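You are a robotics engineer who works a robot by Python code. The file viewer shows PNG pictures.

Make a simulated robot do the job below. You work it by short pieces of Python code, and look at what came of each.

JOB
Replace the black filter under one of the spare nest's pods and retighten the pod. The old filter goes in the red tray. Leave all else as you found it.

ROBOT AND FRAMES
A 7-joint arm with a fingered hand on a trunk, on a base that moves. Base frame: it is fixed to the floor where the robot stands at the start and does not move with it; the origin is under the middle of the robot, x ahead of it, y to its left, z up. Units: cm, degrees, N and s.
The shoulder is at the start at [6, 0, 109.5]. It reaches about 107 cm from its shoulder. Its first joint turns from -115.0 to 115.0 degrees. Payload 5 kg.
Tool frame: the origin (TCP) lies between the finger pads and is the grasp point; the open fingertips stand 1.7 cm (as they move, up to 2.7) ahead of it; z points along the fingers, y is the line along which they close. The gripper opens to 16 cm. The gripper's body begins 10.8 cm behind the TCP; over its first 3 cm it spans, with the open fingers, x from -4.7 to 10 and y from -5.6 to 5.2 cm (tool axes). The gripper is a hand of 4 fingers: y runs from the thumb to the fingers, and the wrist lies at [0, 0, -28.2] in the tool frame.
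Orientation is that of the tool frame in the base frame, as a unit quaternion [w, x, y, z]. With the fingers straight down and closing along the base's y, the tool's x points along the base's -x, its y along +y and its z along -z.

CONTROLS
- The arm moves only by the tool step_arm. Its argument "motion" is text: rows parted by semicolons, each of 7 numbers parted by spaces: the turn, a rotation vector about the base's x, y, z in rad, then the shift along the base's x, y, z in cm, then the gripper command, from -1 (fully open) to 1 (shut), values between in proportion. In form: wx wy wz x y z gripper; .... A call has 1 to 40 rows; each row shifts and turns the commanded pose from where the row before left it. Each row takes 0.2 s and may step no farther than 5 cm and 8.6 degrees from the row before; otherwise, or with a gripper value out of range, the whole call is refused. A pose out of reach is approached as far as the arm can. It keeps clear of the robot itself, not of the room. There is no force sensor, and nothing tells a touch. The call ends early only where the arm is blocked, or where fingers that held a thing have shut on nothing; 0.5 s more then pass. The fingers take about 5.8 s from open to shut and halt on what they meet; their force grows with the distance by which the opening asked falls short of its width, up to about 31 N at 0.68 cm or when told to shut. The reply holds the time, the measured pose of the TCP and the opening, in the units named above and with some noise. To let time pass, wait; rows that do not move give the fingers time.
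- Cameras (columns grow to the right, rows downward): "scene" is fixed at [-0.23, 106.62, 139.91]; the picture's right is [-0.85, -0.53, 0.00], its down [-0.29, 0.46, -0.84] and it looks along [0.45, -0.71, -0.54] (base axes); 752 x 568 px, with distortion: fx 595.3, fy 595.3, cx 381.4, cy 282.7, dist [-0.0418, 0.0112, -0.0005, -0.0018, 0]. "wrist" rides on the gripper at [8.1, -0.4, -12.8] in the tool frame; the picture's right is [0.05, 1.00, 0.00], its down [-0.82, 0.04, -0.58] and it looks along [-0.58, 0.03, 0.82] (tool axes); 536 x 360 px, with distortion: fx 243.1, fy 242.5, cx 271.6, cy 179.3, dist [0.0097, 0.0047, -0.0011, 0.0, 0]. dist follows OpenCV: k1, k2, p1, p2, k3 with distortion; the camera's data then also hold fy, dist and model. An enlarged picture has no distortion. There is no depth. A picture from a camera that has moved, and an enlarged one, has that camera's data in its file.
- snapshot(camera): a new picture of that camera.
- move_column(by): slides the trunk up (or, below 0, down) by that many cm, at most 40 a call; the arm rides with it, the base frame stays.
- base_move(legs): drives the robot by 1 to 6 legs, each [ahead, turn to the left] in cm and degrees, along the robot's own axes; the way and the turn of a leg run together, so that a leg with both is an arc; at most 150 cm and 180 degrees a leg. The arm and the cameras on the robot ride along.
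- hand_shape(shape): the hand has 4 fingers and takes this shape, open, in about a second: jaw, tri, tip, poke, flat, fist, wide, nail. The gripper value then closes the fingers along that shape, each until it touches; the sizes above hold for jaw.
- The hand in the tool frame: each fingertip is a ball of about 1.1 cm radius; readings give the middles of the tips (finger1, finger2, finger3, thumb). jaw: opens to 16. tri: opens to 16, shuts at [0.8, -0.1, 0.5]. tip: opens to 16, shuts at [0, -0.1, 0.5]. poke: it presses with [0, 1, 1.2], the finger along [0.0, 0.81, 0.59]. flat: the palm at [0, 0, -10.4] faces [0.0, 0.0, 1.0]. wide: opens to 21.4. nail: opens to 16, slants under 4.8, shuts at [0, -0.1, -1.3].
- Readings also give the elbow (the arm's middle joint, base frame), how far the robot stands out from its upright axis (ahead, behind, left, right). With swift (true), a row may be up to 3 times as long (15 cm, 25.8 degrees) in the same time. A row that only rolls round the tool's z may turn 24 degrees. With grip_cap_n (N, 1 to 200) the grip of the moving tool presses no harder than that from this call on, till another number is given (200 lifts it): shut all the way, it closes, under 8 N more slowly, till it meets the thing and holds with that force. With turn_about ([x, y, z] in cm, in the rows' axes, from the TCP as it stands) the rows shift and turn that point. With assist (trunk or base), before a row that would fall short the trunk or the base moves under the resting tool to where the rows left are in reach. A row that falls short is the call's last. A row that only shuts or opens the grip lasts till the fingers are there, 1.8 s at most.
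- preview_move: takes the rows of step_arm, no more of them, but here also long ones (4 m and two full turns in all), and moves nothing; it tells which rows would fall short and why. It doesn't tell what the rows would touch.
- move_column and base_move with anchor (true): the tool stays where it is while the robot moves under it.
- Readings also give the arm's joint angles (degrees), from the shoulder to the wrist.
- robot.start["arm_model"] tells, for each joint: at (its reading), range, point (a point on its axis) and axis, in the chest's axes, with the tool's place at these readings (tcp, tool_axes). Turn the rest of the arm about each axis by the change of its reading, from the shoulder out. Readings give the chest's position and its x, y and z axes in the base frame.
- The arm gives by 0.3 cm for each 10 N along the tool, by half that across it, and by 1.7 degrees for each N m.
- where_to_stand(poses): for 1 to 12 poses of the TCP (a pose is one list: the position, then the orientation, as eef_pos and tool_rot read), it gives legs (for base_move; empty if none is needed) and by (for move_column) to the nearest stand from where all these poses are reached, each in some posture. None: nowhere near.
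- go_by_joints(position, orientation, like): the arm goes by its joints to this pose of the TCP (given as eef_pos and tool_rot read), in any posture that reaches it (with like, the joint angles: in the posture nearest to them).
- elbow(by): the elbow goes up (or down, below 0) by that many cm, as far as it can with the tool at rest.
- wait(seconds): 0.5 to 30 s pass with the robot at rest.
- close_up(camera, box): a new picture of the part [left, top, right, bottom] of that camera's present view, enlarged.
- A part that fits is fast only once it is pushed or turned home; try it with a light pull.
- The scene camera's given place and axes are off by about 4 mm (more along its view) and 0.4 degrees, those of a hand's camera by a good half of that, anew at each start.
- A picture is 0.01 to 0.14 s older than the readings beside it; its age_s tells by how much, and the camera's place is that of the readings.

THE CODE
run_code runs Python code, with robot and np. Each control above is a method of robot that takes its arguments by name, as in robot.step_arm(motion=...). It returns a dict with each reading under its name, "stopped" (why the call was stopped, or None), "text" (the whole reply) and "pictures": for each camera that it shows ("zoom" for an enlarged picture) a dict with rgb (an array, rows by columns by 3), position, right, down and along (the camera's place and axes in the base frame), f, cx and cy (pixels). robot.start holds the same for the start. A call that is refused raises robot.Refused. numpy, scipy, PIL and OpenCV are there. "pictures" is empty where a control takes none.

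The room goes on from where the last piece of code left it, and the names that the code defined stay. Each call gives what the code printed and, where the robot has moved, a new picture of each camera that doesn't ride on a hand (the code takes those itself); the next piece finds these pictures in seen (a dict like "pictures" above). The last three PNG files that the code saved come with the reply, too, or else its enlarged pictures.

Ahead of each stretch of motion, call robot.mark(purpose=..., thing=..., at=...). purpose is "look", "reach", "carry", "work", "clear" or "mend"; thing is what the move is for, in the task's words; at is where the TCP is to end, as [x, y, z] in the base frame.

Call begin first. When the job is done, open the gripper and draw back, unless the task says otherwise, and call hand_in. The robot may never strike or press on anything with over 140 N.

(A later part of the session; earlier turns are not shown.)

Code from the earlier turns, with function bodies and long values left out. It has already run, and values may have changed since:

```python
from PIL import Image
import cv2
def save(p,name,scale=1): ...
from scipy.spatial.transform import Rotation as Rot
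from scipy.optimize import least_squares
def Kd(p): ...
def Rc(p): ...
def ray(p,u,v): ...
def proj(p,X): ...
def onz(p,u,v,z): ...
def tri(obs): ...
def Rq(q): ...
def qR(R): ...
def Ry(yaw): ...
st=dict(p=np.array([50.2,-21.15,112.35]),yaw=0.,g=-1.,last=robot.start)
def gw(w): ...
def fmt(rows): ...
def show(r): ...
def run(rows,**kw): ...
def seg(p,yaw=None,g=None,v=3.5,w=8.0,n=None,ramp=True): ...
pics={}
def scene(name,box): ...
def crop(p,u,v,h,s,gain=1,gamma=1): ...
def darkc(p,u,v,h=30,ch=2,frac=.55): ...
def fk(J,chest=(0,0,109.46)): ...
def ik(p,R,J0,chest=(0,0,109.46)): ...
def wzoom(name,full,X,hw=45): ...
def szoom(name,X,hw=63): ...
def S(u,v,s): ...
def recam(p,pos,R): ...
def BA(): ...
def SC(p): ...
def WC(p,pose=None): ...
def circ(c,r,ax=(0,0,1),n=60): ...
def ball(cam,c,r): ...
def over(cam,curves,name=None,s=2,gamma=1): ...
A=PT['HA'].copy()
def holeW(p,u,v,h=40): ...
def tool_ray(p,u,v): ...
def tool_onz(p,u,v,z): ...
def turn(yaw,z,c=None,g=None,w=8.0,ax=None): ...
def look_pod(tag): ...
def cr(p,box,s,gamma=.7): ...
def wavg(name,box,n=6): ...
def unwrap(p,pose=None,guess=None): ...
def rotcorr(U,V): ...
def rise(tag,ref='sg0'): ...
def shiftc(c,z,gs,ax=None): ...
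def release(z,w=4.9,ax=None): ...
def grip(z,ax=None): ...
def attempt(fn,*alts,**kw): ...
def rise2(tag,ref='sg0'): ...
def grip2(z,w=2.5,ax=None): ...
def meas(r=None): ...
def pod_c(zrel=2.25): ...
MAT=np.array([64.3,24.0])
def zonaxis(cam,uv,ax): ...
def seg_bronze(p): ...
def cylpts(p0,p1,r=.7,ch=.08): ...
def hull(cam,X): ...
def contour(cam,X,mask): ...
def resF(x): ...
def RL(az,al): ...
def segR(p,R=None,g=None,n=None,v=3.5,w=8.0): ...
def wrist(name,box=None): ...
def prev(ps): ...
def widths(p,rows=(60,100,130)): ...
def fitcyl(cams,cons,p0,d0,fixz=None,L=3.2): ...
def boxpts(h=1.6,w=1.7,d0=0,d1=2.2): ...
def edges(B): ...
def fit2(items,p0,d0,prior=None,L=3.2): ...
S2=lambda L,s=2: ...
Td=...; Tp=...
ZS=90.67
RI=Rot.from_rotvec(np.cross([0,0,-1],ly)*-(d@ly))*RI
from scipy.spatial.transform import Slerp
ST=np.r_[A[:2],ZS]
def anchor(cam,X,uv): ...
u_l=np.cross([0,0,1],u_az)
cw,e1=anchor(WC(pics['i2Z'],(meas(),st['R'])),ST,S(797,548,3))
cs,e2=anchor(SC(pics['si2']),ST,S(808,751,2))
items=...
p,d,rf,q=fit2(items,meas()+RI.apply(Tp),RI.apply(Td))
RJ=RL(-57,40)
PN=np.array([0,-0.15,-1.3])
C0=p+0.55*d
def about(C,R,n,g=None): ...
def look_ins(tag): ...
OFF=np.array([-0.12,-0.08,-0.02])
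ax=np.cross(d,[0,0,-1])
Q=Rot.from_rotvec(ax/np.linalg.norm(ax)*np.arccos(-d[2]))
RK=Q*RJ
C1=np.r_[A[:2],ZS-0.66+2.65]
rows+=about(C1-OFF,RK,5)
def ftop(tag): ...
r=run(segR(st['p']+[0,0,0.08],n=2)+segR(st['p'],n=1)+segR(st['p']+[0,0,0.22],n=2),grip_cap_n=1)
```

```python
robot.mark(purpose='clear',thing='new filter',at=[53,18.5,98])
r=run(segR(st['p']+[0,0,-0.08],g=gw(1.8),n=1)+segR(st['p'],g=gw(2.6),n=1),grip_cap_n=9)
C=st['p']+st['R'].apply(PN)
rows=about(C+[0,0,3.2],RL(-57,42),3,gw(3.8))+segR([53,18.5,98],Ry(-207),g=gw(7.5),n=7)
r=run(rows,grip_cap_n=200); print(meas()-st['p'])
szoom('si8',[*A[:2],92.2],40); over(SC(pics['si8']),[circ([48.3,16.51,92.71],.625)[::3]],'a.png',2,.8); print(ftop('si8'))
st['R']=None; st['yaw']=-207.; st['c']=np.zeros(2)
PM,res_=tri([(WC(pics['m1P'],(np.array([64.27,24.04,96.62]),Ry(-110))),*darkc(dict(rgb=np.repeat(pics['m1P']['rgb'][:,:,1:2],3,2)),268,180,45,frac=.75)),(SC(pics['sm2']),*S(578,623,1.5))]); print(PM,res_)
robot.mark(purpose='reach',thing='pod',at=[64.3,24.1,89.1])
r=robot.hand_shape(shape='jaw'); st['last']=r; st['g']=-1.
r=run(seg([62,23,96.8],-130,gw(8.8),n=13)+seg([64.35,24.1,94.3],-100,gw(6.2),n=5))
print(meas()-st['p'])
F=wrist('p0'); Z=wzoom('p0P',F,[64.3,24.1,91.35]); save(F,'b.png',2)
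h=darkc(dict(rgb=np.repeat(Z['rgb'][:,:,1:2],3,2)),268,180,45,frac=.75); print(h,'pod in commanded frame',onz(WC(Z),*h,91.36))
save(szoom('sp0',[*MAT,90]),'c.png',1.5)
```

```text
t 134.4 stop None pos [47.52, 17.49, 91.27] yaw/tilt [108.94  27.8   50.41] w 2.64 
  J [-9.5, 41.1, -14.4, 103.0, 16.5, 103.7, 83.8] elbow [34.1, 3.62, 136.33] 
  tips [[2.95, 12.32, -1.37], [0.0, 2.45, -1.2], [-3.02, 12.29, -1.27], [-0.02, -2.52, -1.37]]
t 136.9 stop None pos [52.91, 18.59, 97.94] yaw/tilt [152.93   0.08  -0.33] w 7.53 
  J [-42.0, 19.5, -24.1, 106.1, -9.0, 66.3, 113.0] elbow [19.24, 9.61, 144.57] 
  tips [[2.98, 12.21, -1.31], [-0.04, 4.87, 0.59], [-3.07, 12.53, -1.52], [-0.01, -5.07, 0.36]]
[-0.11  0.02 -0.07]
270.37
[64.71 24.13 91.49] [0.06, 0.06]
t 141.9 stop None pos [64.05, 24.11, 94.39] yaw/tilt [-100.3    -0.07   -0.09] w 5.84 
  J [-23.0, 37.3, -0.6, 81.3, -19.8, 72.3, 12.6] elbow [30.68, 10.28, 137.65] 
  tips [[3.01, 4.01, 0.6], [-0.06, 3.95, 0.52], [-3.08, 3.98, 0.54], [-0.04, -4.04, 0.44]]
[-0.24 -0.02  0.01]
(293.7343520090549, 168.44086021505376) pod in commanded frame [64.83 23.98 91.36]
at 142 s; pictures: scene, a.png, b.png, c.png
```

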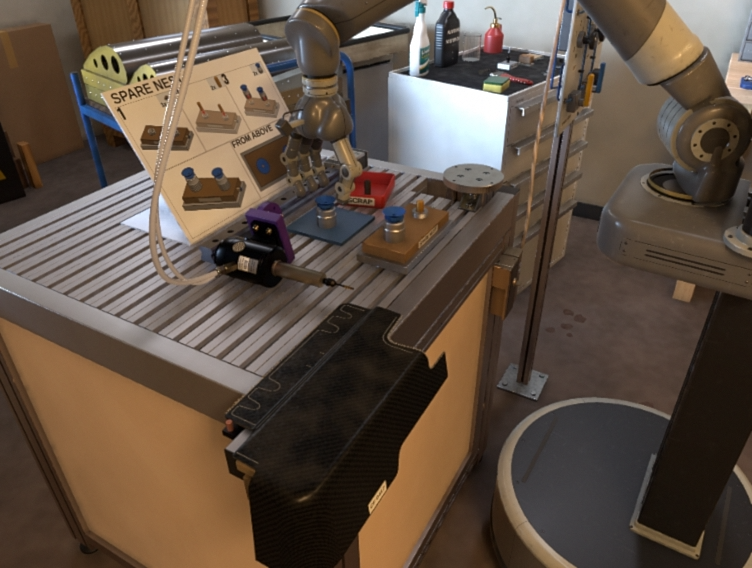

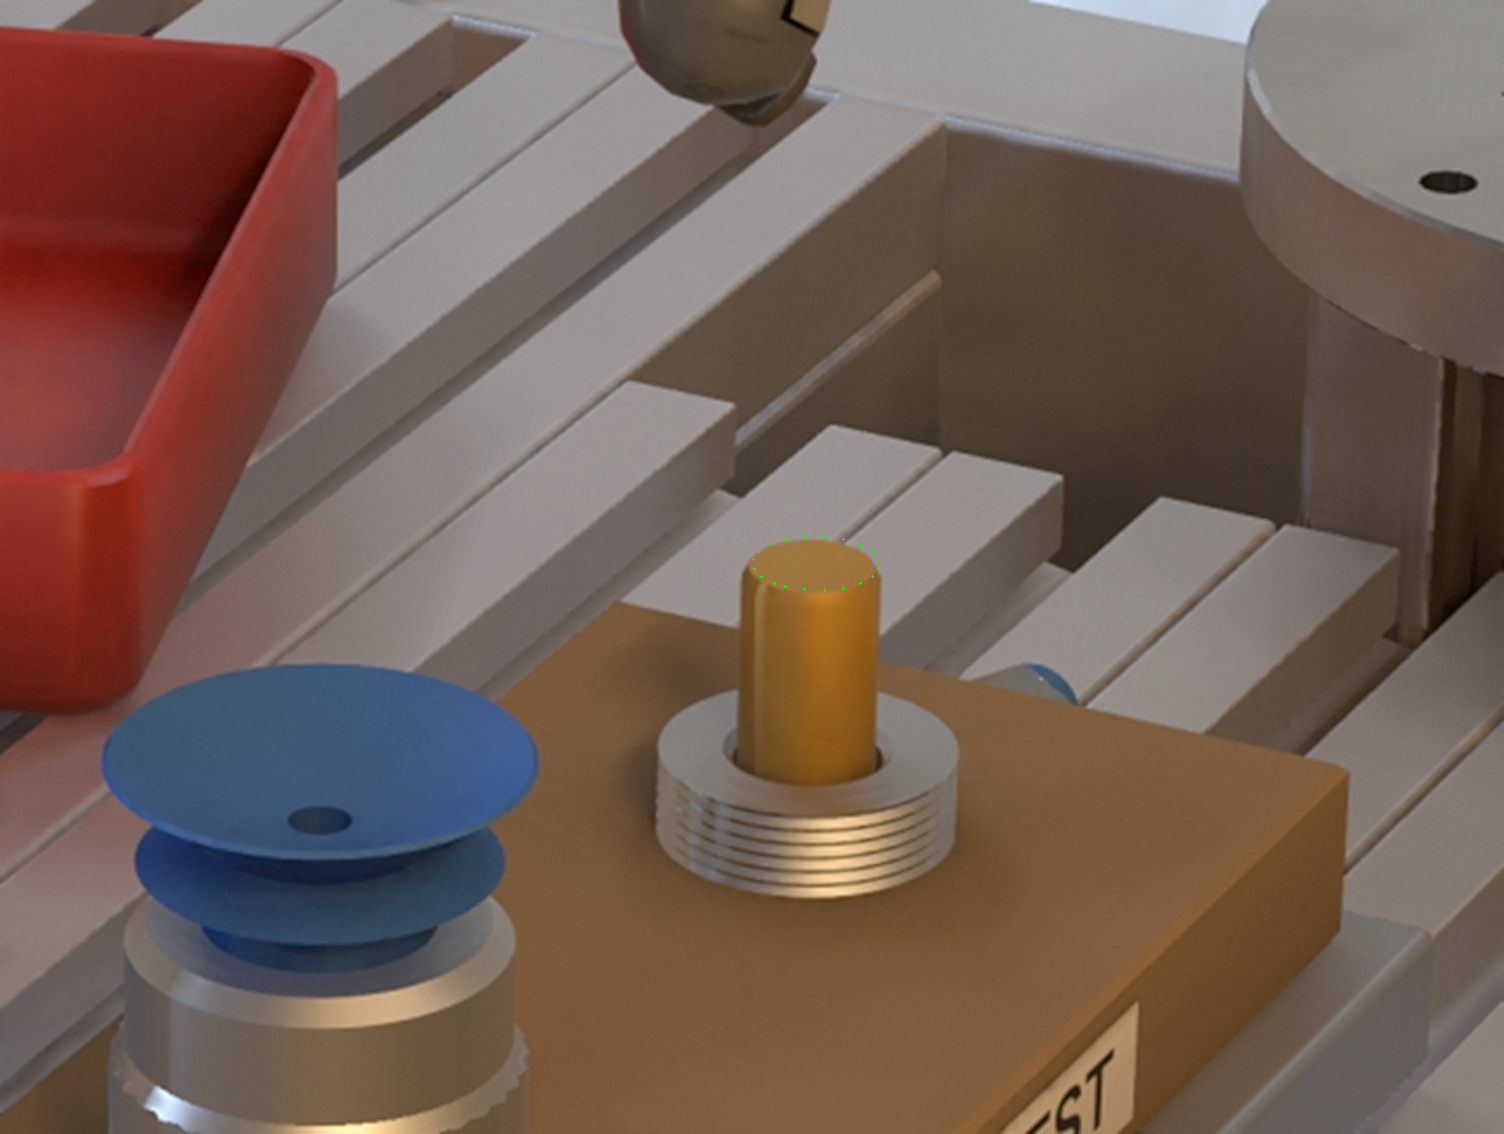

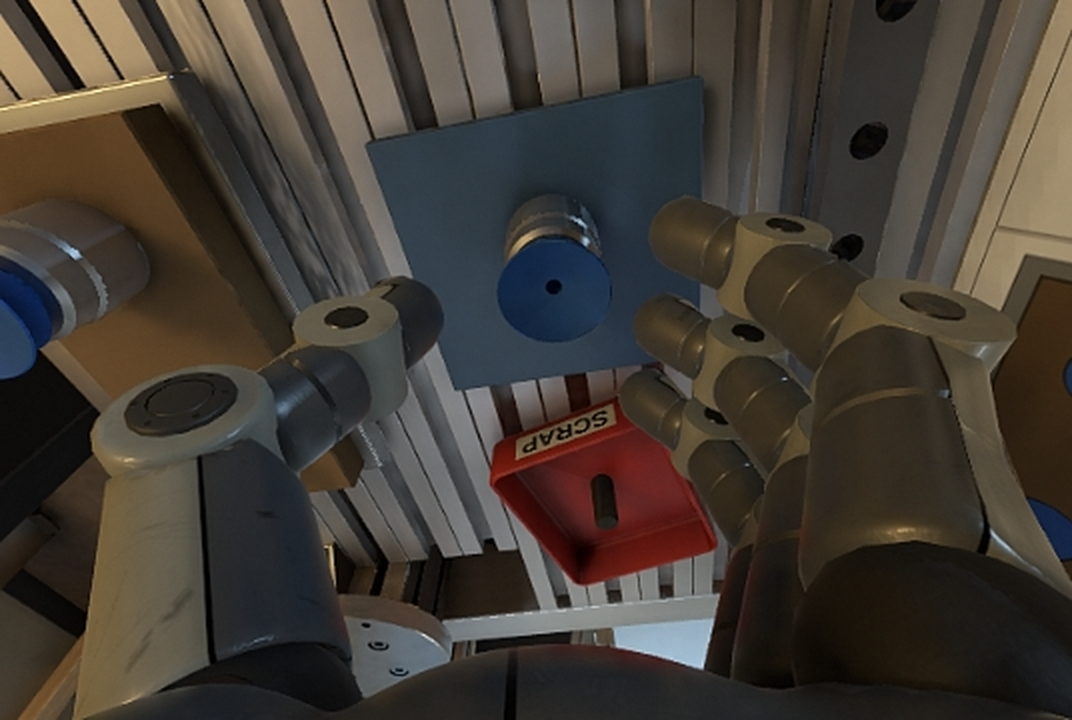

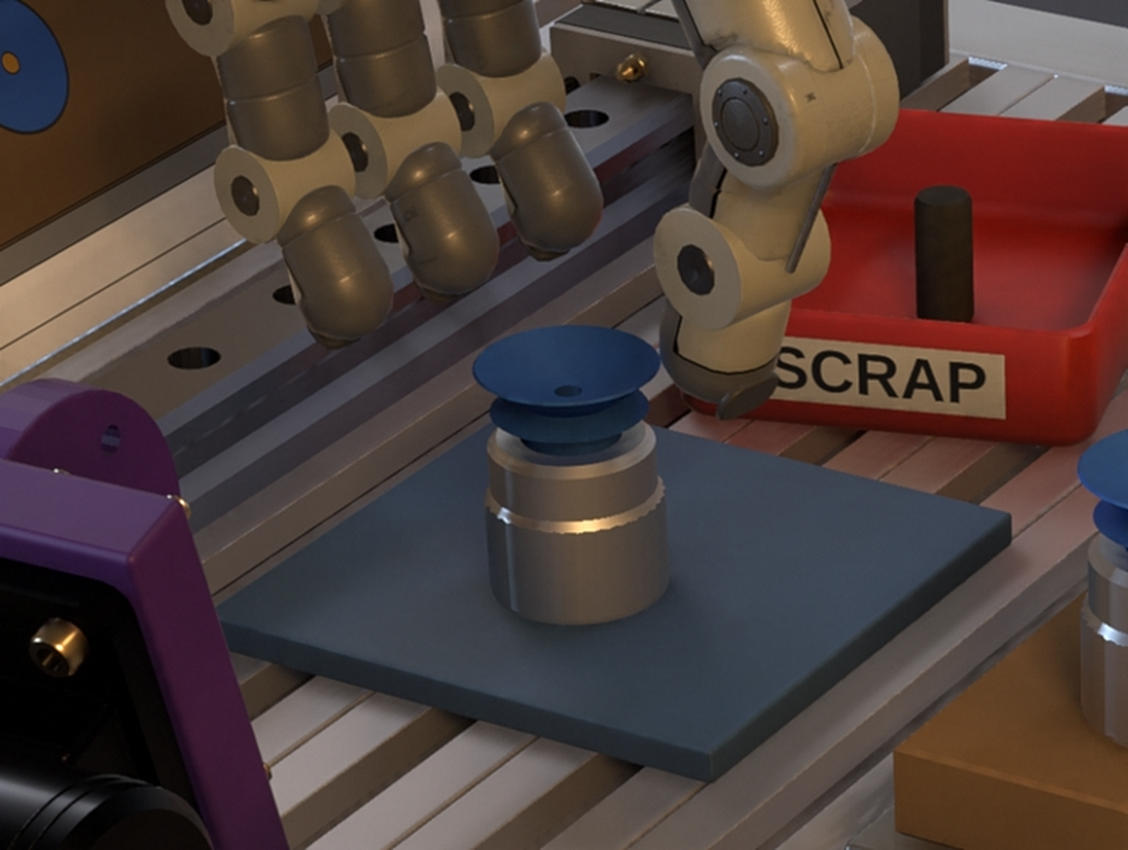

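```python
PMc=onz(WC(Z),*h,91.46); print(PMc)
r=run(seg([*PMc[:2],93.0],n=1)+seg([*PMc[:2],89.2],g=gw(4.9),n=3)+seg(st['p'],g=gw(3.8),n=1)+shiftc([0,0.6],89.2,[gw(1.8)]*4,ax=PMc[:2]))
print(meas()-st['p'],pod_c(2.26))
robot.mark(purpose='carry',thing='pod',at=[47.9,16.2,92.6])
yaw=-52; st['c']=np.array([0,.55]); T=np.r_[A[:2],0]+[0.15,0.02,0]-Ry(yaw).apply([0,.55,0]); p=st['p'].copy()
r=run(seg(p+[0,0,1.5],n=2)+seg(p+[-1.5,-.8,5],-93,n=2)+seg([54,18.5,96.8],-65,n=4)+seg([T[0]+1,T[1]+.4,96.6],-55,n=2)+seg([*T[:2],95.9],yaw,n=2))
look_pod('h0'); print(pod_c(2.26))
```

```text
[64.84 24.03 91.46]
t 144.9 stop None pos [64.19, 24.24, 89.36] yaw/tilt [-99.98  -0.41   0.05] w 2.49 
  J [-23.0, 40.4, -0.4, 83.8, -17.7, 65.0, 15.0] elbow [31.88, 11.27, 136.59] 
  tips [[2.97, 0.97, 0.15], [-0.08, 3.53, 0.78], [-3.05, 0.98, 0.18], [0.03, -1.83, 0.2]]
[-0.08  0.02  0.12] (array([-0.1 ,  1.22, -2.26]), array([344. , 215.2]))
t 147.8 stop None pos [47.75, 16.31, 95.85] yaw/tilt [-52.36  -0.15   0.05] w 2.23 
  J [-12.9, 12.5, 9.3, 117.7, -18.2, 58.3, -29.7] elbow [17.64, 3.2, 146.28] 
  tips [[3.02, 1.39, 0.38], [0.02, 3.25, 0.68], [-3.0, 1.52, 0.41], [0.01, -2.25, 0.35]]
cmd [48.04 16.2  95.9 ] -52 dev in tool [ 0.26 -0.16  0.05] fkdev [ 0.17 -0.23 -0.03] chest [0.0, -0.12, 109.42]
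(array([ 0.04,  0.66, -2.26]), array([299.6, 204.2]))
at 148 s; pictures: scene, a.png, b.png
```

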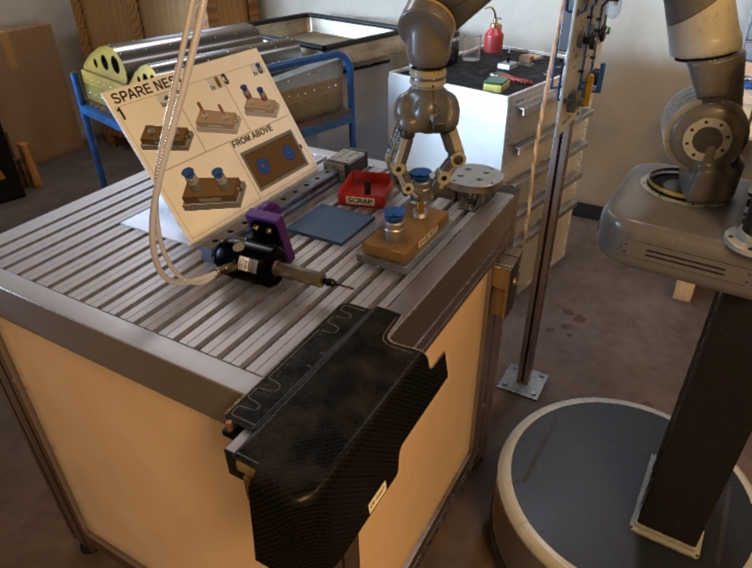

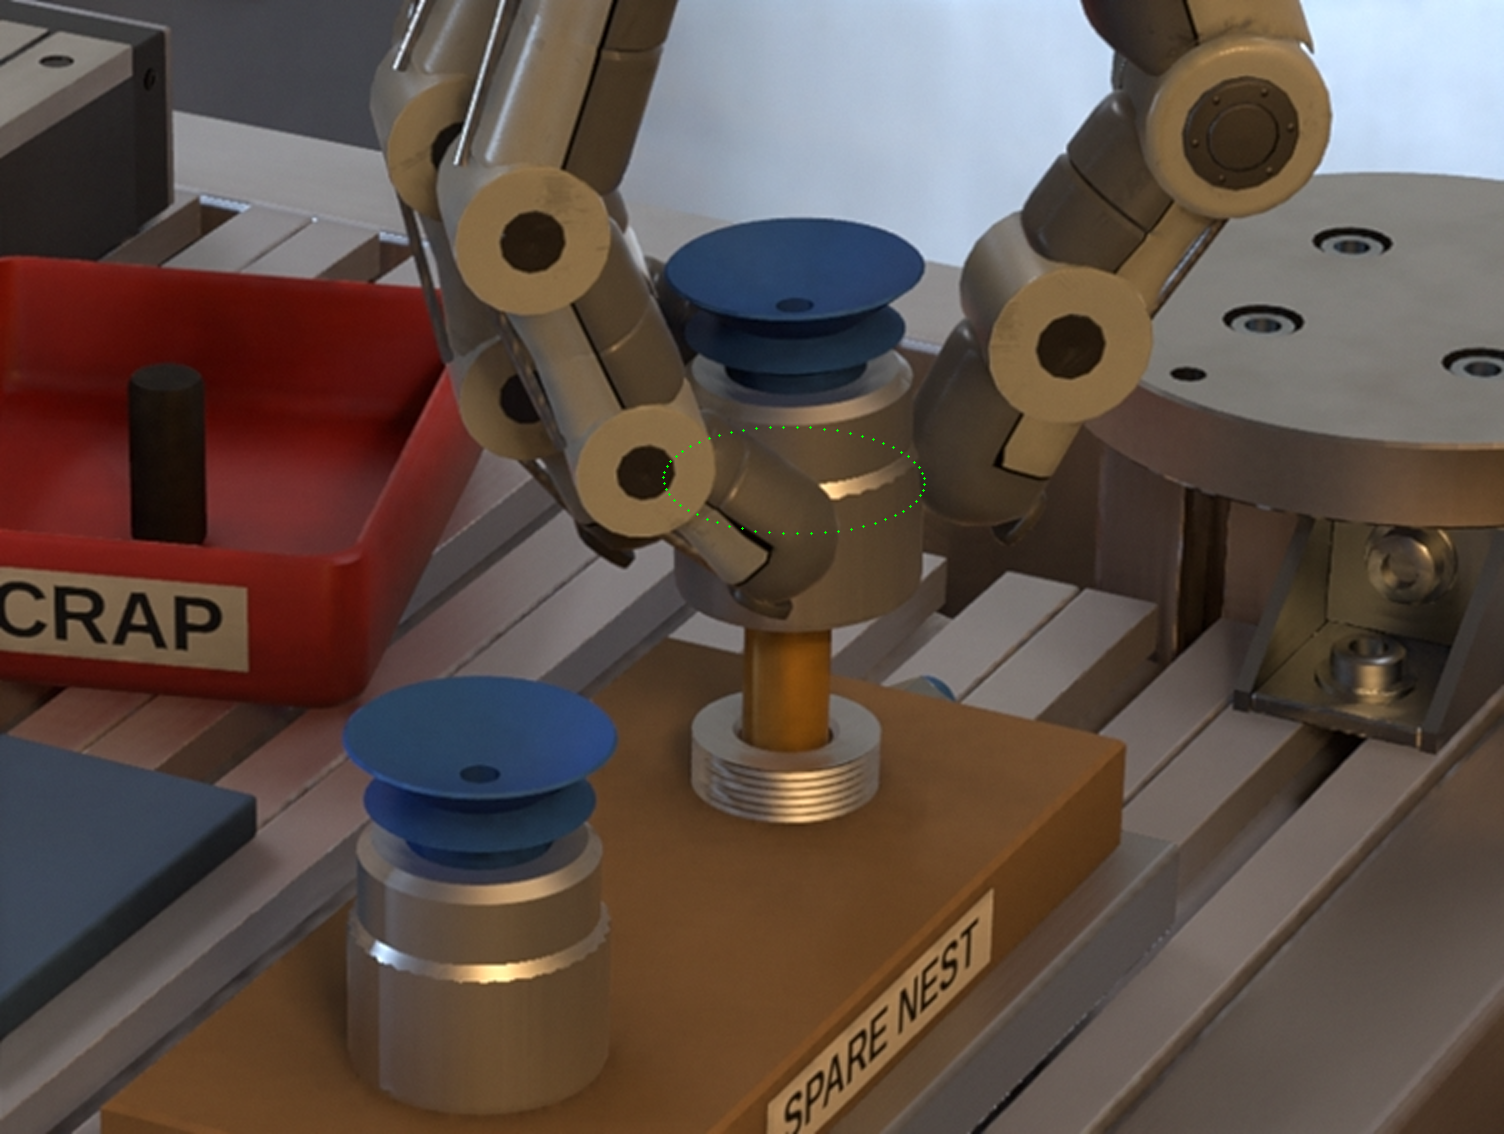

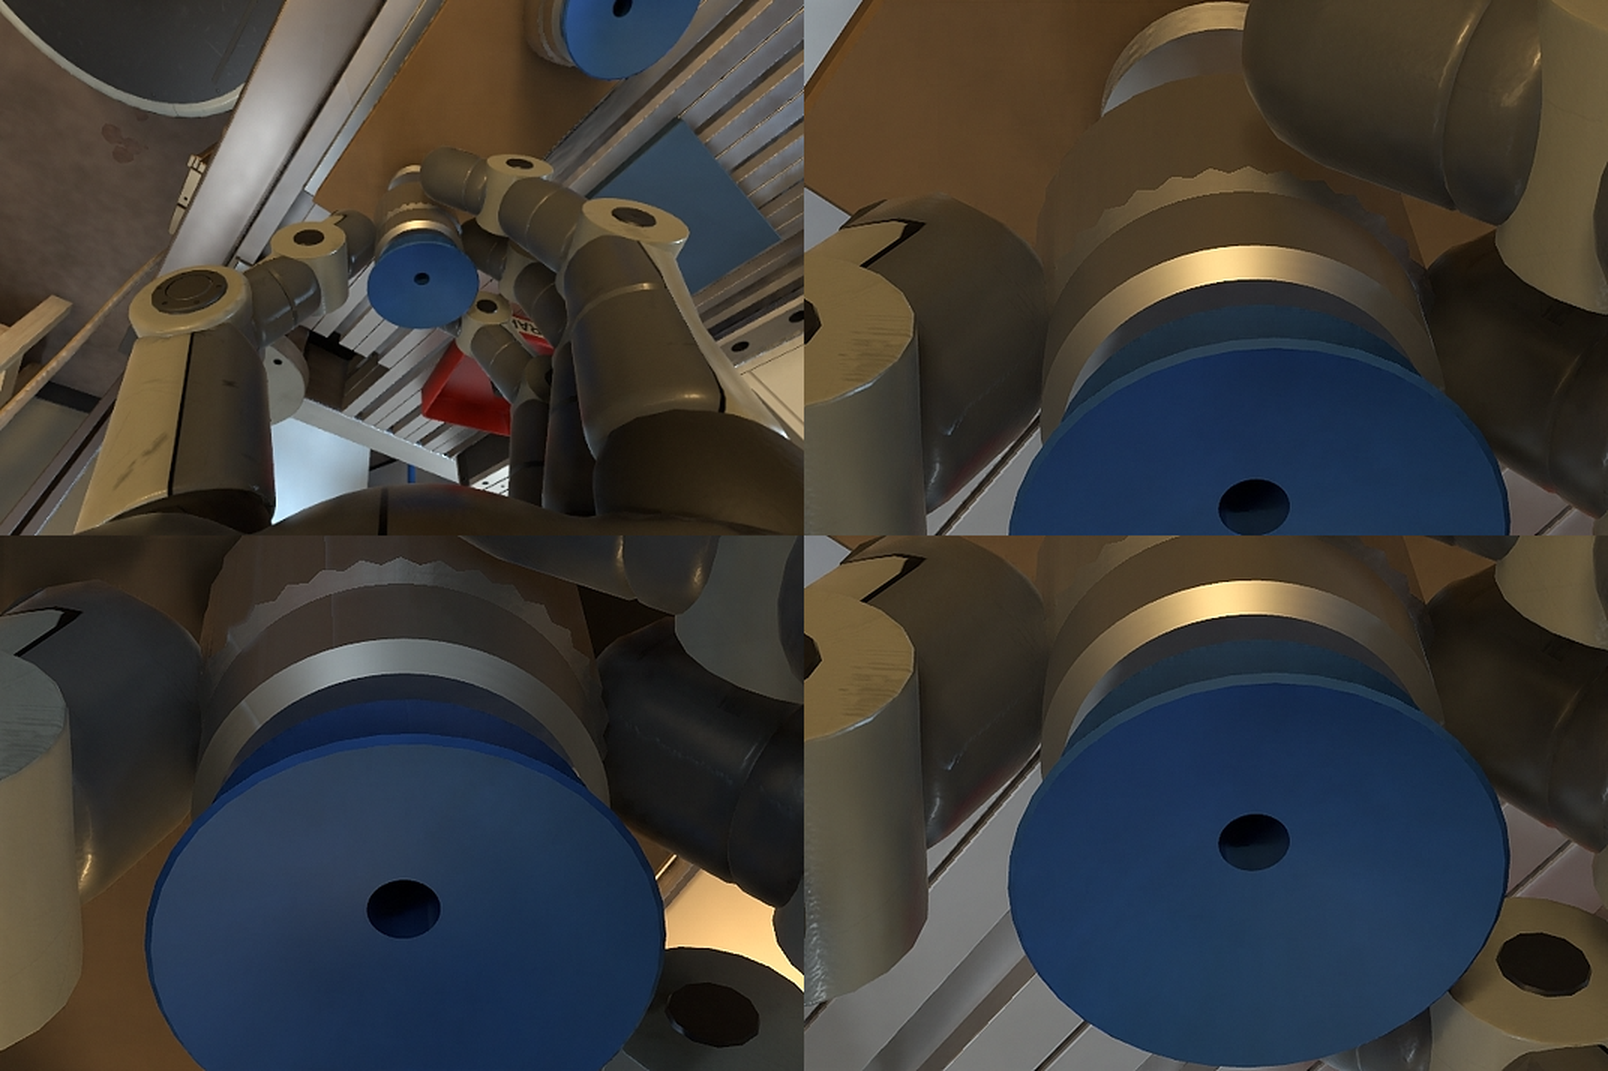

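```python
def podfit(items,p0):
    def un(x):
        x=x-1;a=np.array([x[3]*.3,x[4]*.3,1]);return p0+x[:3],a/np.linalg.norm(a)
    def res(x):
        p,a=un(x);o=[]
        M=dict(rim=np.vstack([circ(p+.62*a,1.98,a),circ(p+.54*a,2.0,a)]),kn=np.vstack([circ(p-4.6*a,1.93,a),circ(p-2.4*a,1.93,a)]))
        for cam,k,pts in items:
            if k=='hole': o+=list(2*(proj(cam,p)[0]-pts[0]))
            else:
                h=hull(cam,M[k]);o+=[cv2.pointPolygonTest(h,(float(u),float(v)),True) for u,v in pts]
        return np.array(o)
    o=least_squares(res,np.ones(5),diff_step=3e-3);return (*un(o.x),o.fun.round(1))
pose=(meas(),Ry(-52.3)); cs=SC(pics['sh0']); cH=WC(pics['h0H'],pose); cA=WC(pics['h0A'],pose)
WH=lambda L:[S(u-804,v-535.5,1.5) for u,v in L]; WA=lambda L:[S(u-804,v,1.5) for u,v in L]
p,a,res_=podfit([(cs,'rim',S2([(666,270),(924,268),(795,218),(795,321)])),(cs,'hole',S2([(795,305)])),(cs,'kn',S2([(923,560),(675,580),(800,631)])),
 (cH,'rim',WH([(1008,882),(1509,870),(1262,673),(1258,1067)])),(cH,'hole',WH([(1254,842)])),(cA,'kn',WA([(1235,70),(1120,103),(1062,163)]))],np.array([48.3,16.5,98.]))
print(p,a,np.degrees(np.arccos(a[2])),res_,'bottom',p-4.6*a-ST,meas())
over(cA,[circ(ST,1.5),circ(ST-[0,0,.95],1.5),circ(p-4.6*a,1.93,a)],'a.png')
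```

```text
[48.36 16.57 97.93] [0.04 0.01 1.  ] 2.2001347628869805 [ 0.6 -0.  -0.3  0.3 -0.8 -0.5 -1.6 -0.1 -0.5 -0.3 -1.3  1.4 -0.4  0.1
  1.1  0.1  0.8  0.3] bottom [-0.12 -0.    2.66] [47.75 16.25 95.86]
at 148 s; pictures: a.png
```

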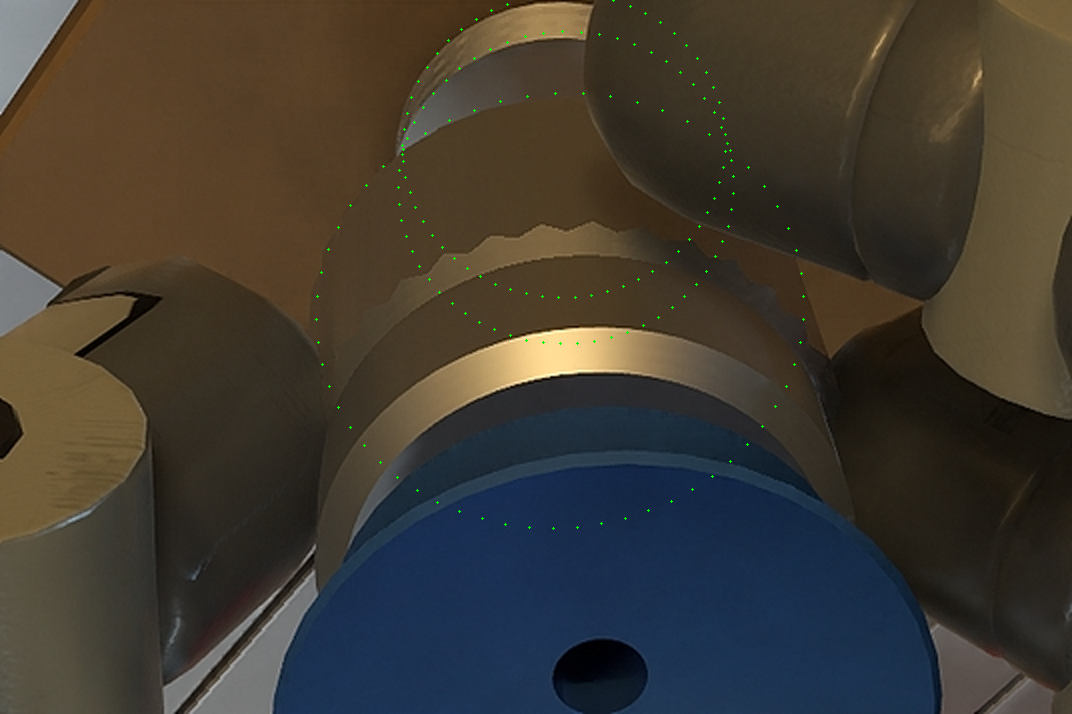

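```python
ax=np.cross(a,[0,0,1]); Q=Rot.from_rotvec(ax/np.linalg.norm(ax)*np.arccos(a[2])*0.9)
rel=Q.apply(meas()-p); m0=meas()
st['p']=st['p']+[-0.22,0.03,0]; st['R']=Ry(st['yaw']); dv=st['p']-m0
tg=lambda z:np.r_[A[:2],z]+rel+dv
r=run(segR(tg(96.9),Q*st['R'],n=2)+segR(tg(95.6),n=2)+segR(tg(94.68),n=5))
print(meas()-st['p'])
look_pod('h1'); print(rise('sh1'),rise2('sh1'),pod_c(2.07))
```

```text
t 149.8 stop None pos [47.87, 16.32, 92.83] yaw/tilt [-52.2   -1.89   0.48] w 2.13 
  J [-13.1, 14.4, 9.1, 120.7, -16.8, 50.2, -26.4] elbow [18.69, 3.64, 146.03] 
  tips [[3.0, 1.32, 0.39], [0.0, 3.12, 0.84], [-3.06, 1.45, 0.4], [-0.01, -2.42, 0.31]]
[0.04 0.03 0.19]
cmd [47.84 16.19 92.63] -52 dev in tool [ 0.08  0.1  -0.2 ] fkdev [-0.08  0.   -0.21] chest [-0.03, -0.13, 109.43]
rise 0.441 side 0.008 q 0.97 0.445 (array([-0.15,  0.6 , -2.07]), array([292.6, 207. ]))
at 150 s; pictures: scene, a.png, b.png
```

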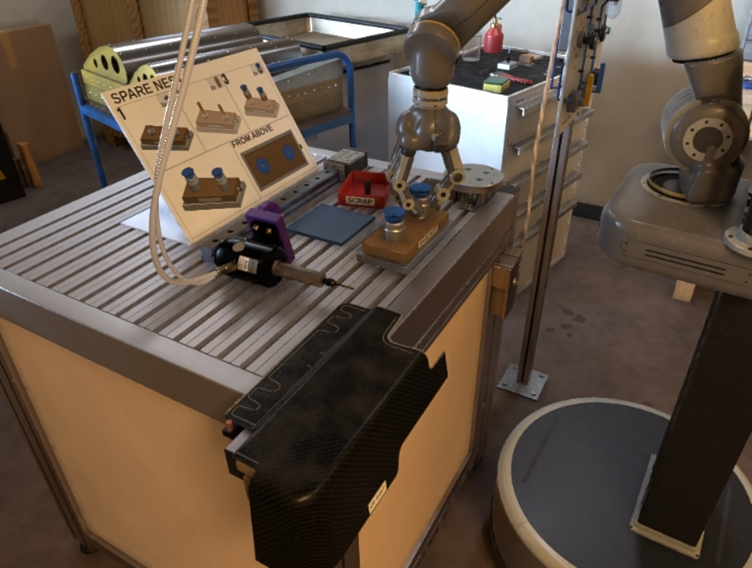

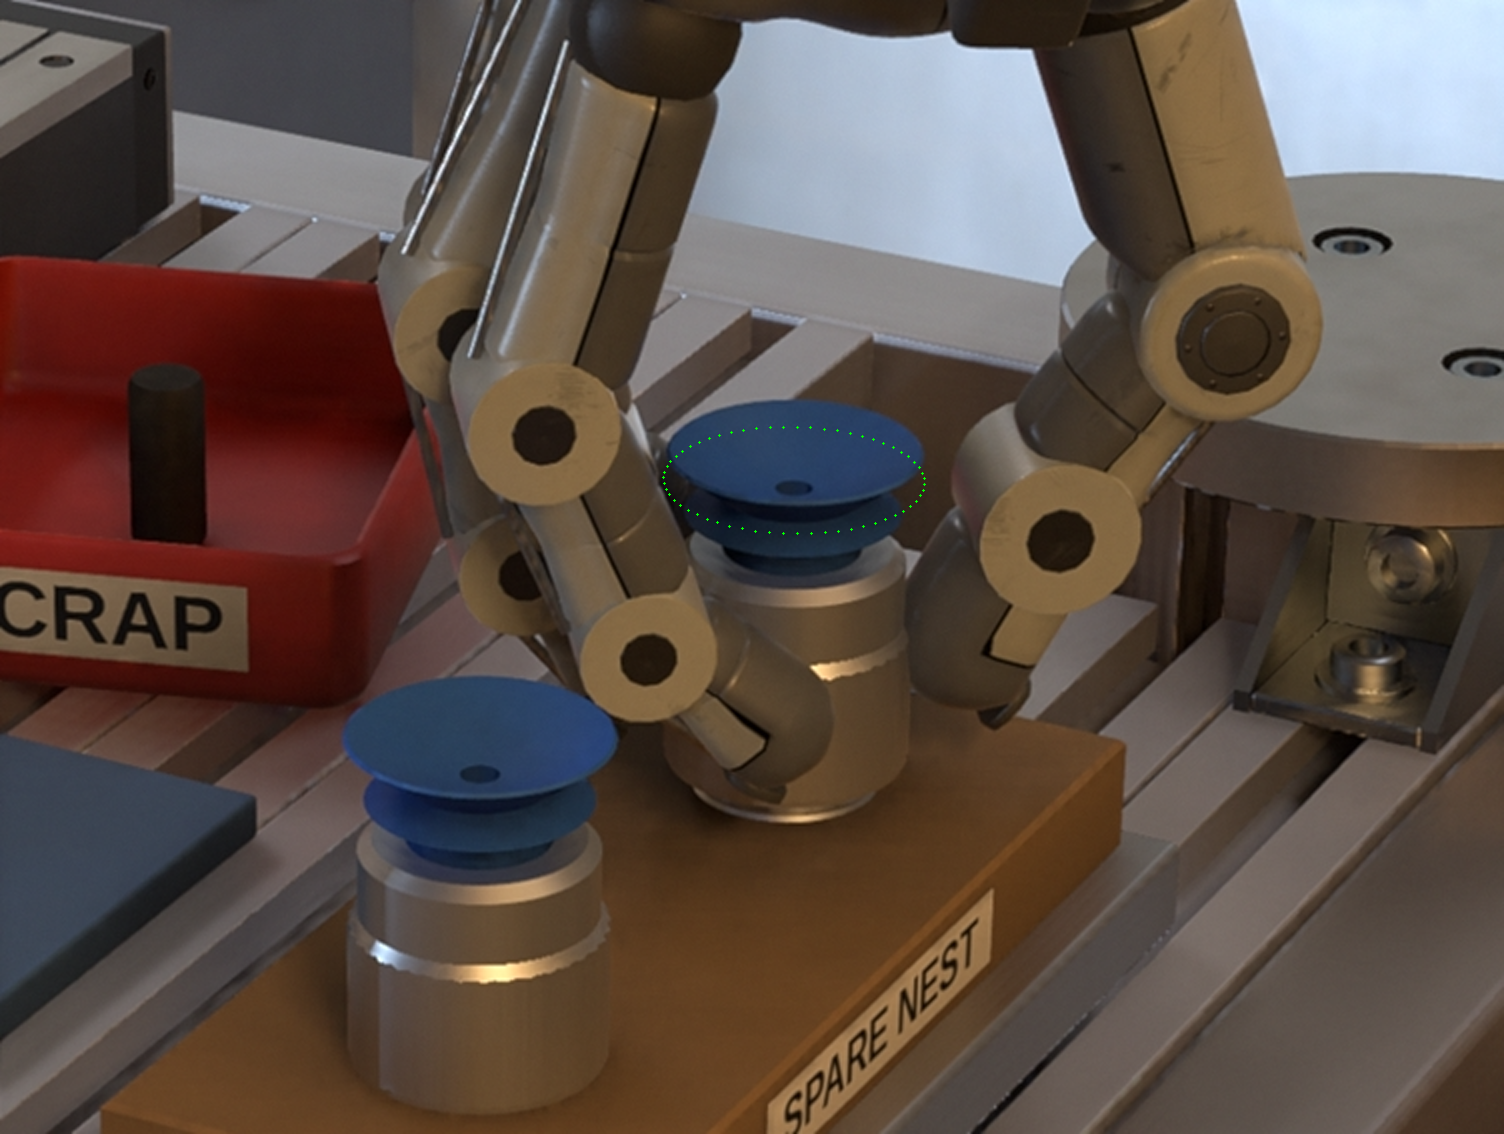

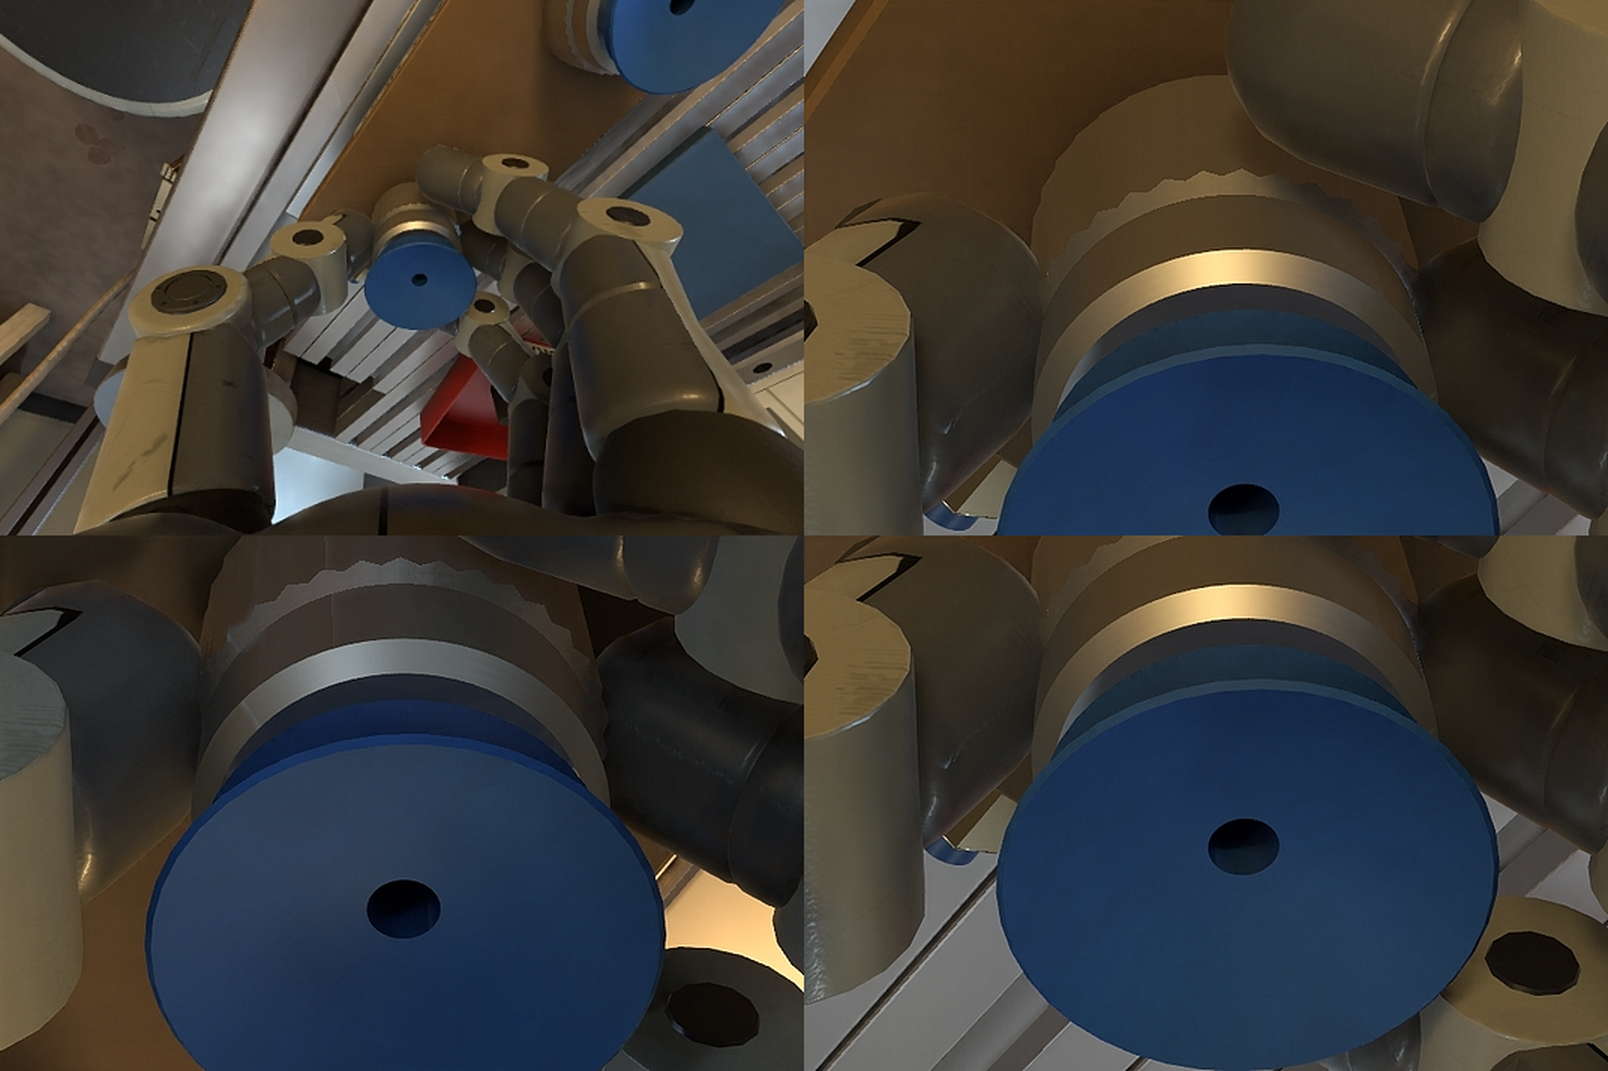

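```python
def spin(dyaw,dz,w=8.5):
    n=int(np.ceil(abs(dyaw)/w));rows=[];c=np.r_[A[:2],0];Qz=Rot.from_euler('z',dyaw/n,degrees=True)
    for i in range(n): rows+=segR(c+Qz.apply(st['p']-c)+[0,0,dz/n],Qz*st['R'],n=1)
    st['yaw']+=dyaw;return rows
robot.mark(purpose='work',thing='pod (screw on)',at=[48.32,16.52,92.55])
r=run(spin(-194,-0.06))
look_pod('h2'); print(rise('sh2'),rise2('sh2'),pod_c(2.07))
```

```text
t 154.8 stop None pos [48.77, 16.77, 92.64] yaw/tilt [114.25   2.06  -0.44] w 2.15 
  J [-41.5, 19.4, -23.5, 115.4, -5.0, 57.5, 152.6] elbow [18.78, 9.44, 145.02] 
  tips [[3.0, 1.32, 0.39], [0.03, 3.27, 0.81], [-3.06, 1.45, 0.4], [-0.01, -2.28, 0.42]]
cmd [48.86 16.71 92.57] -246 dev in tool [-0.09  0.06 -0.07] fkdev [ 0.17  0.08 -0.12] chest [-0.02, -0.13, 109.42]
rise 0.356 side 0.000 q 0.96 0.361 (array([-0.13,  0.64, -2.07]), array([296.5, 205.5]))
at 155 s; pictures: scene, a.png, b.png
```

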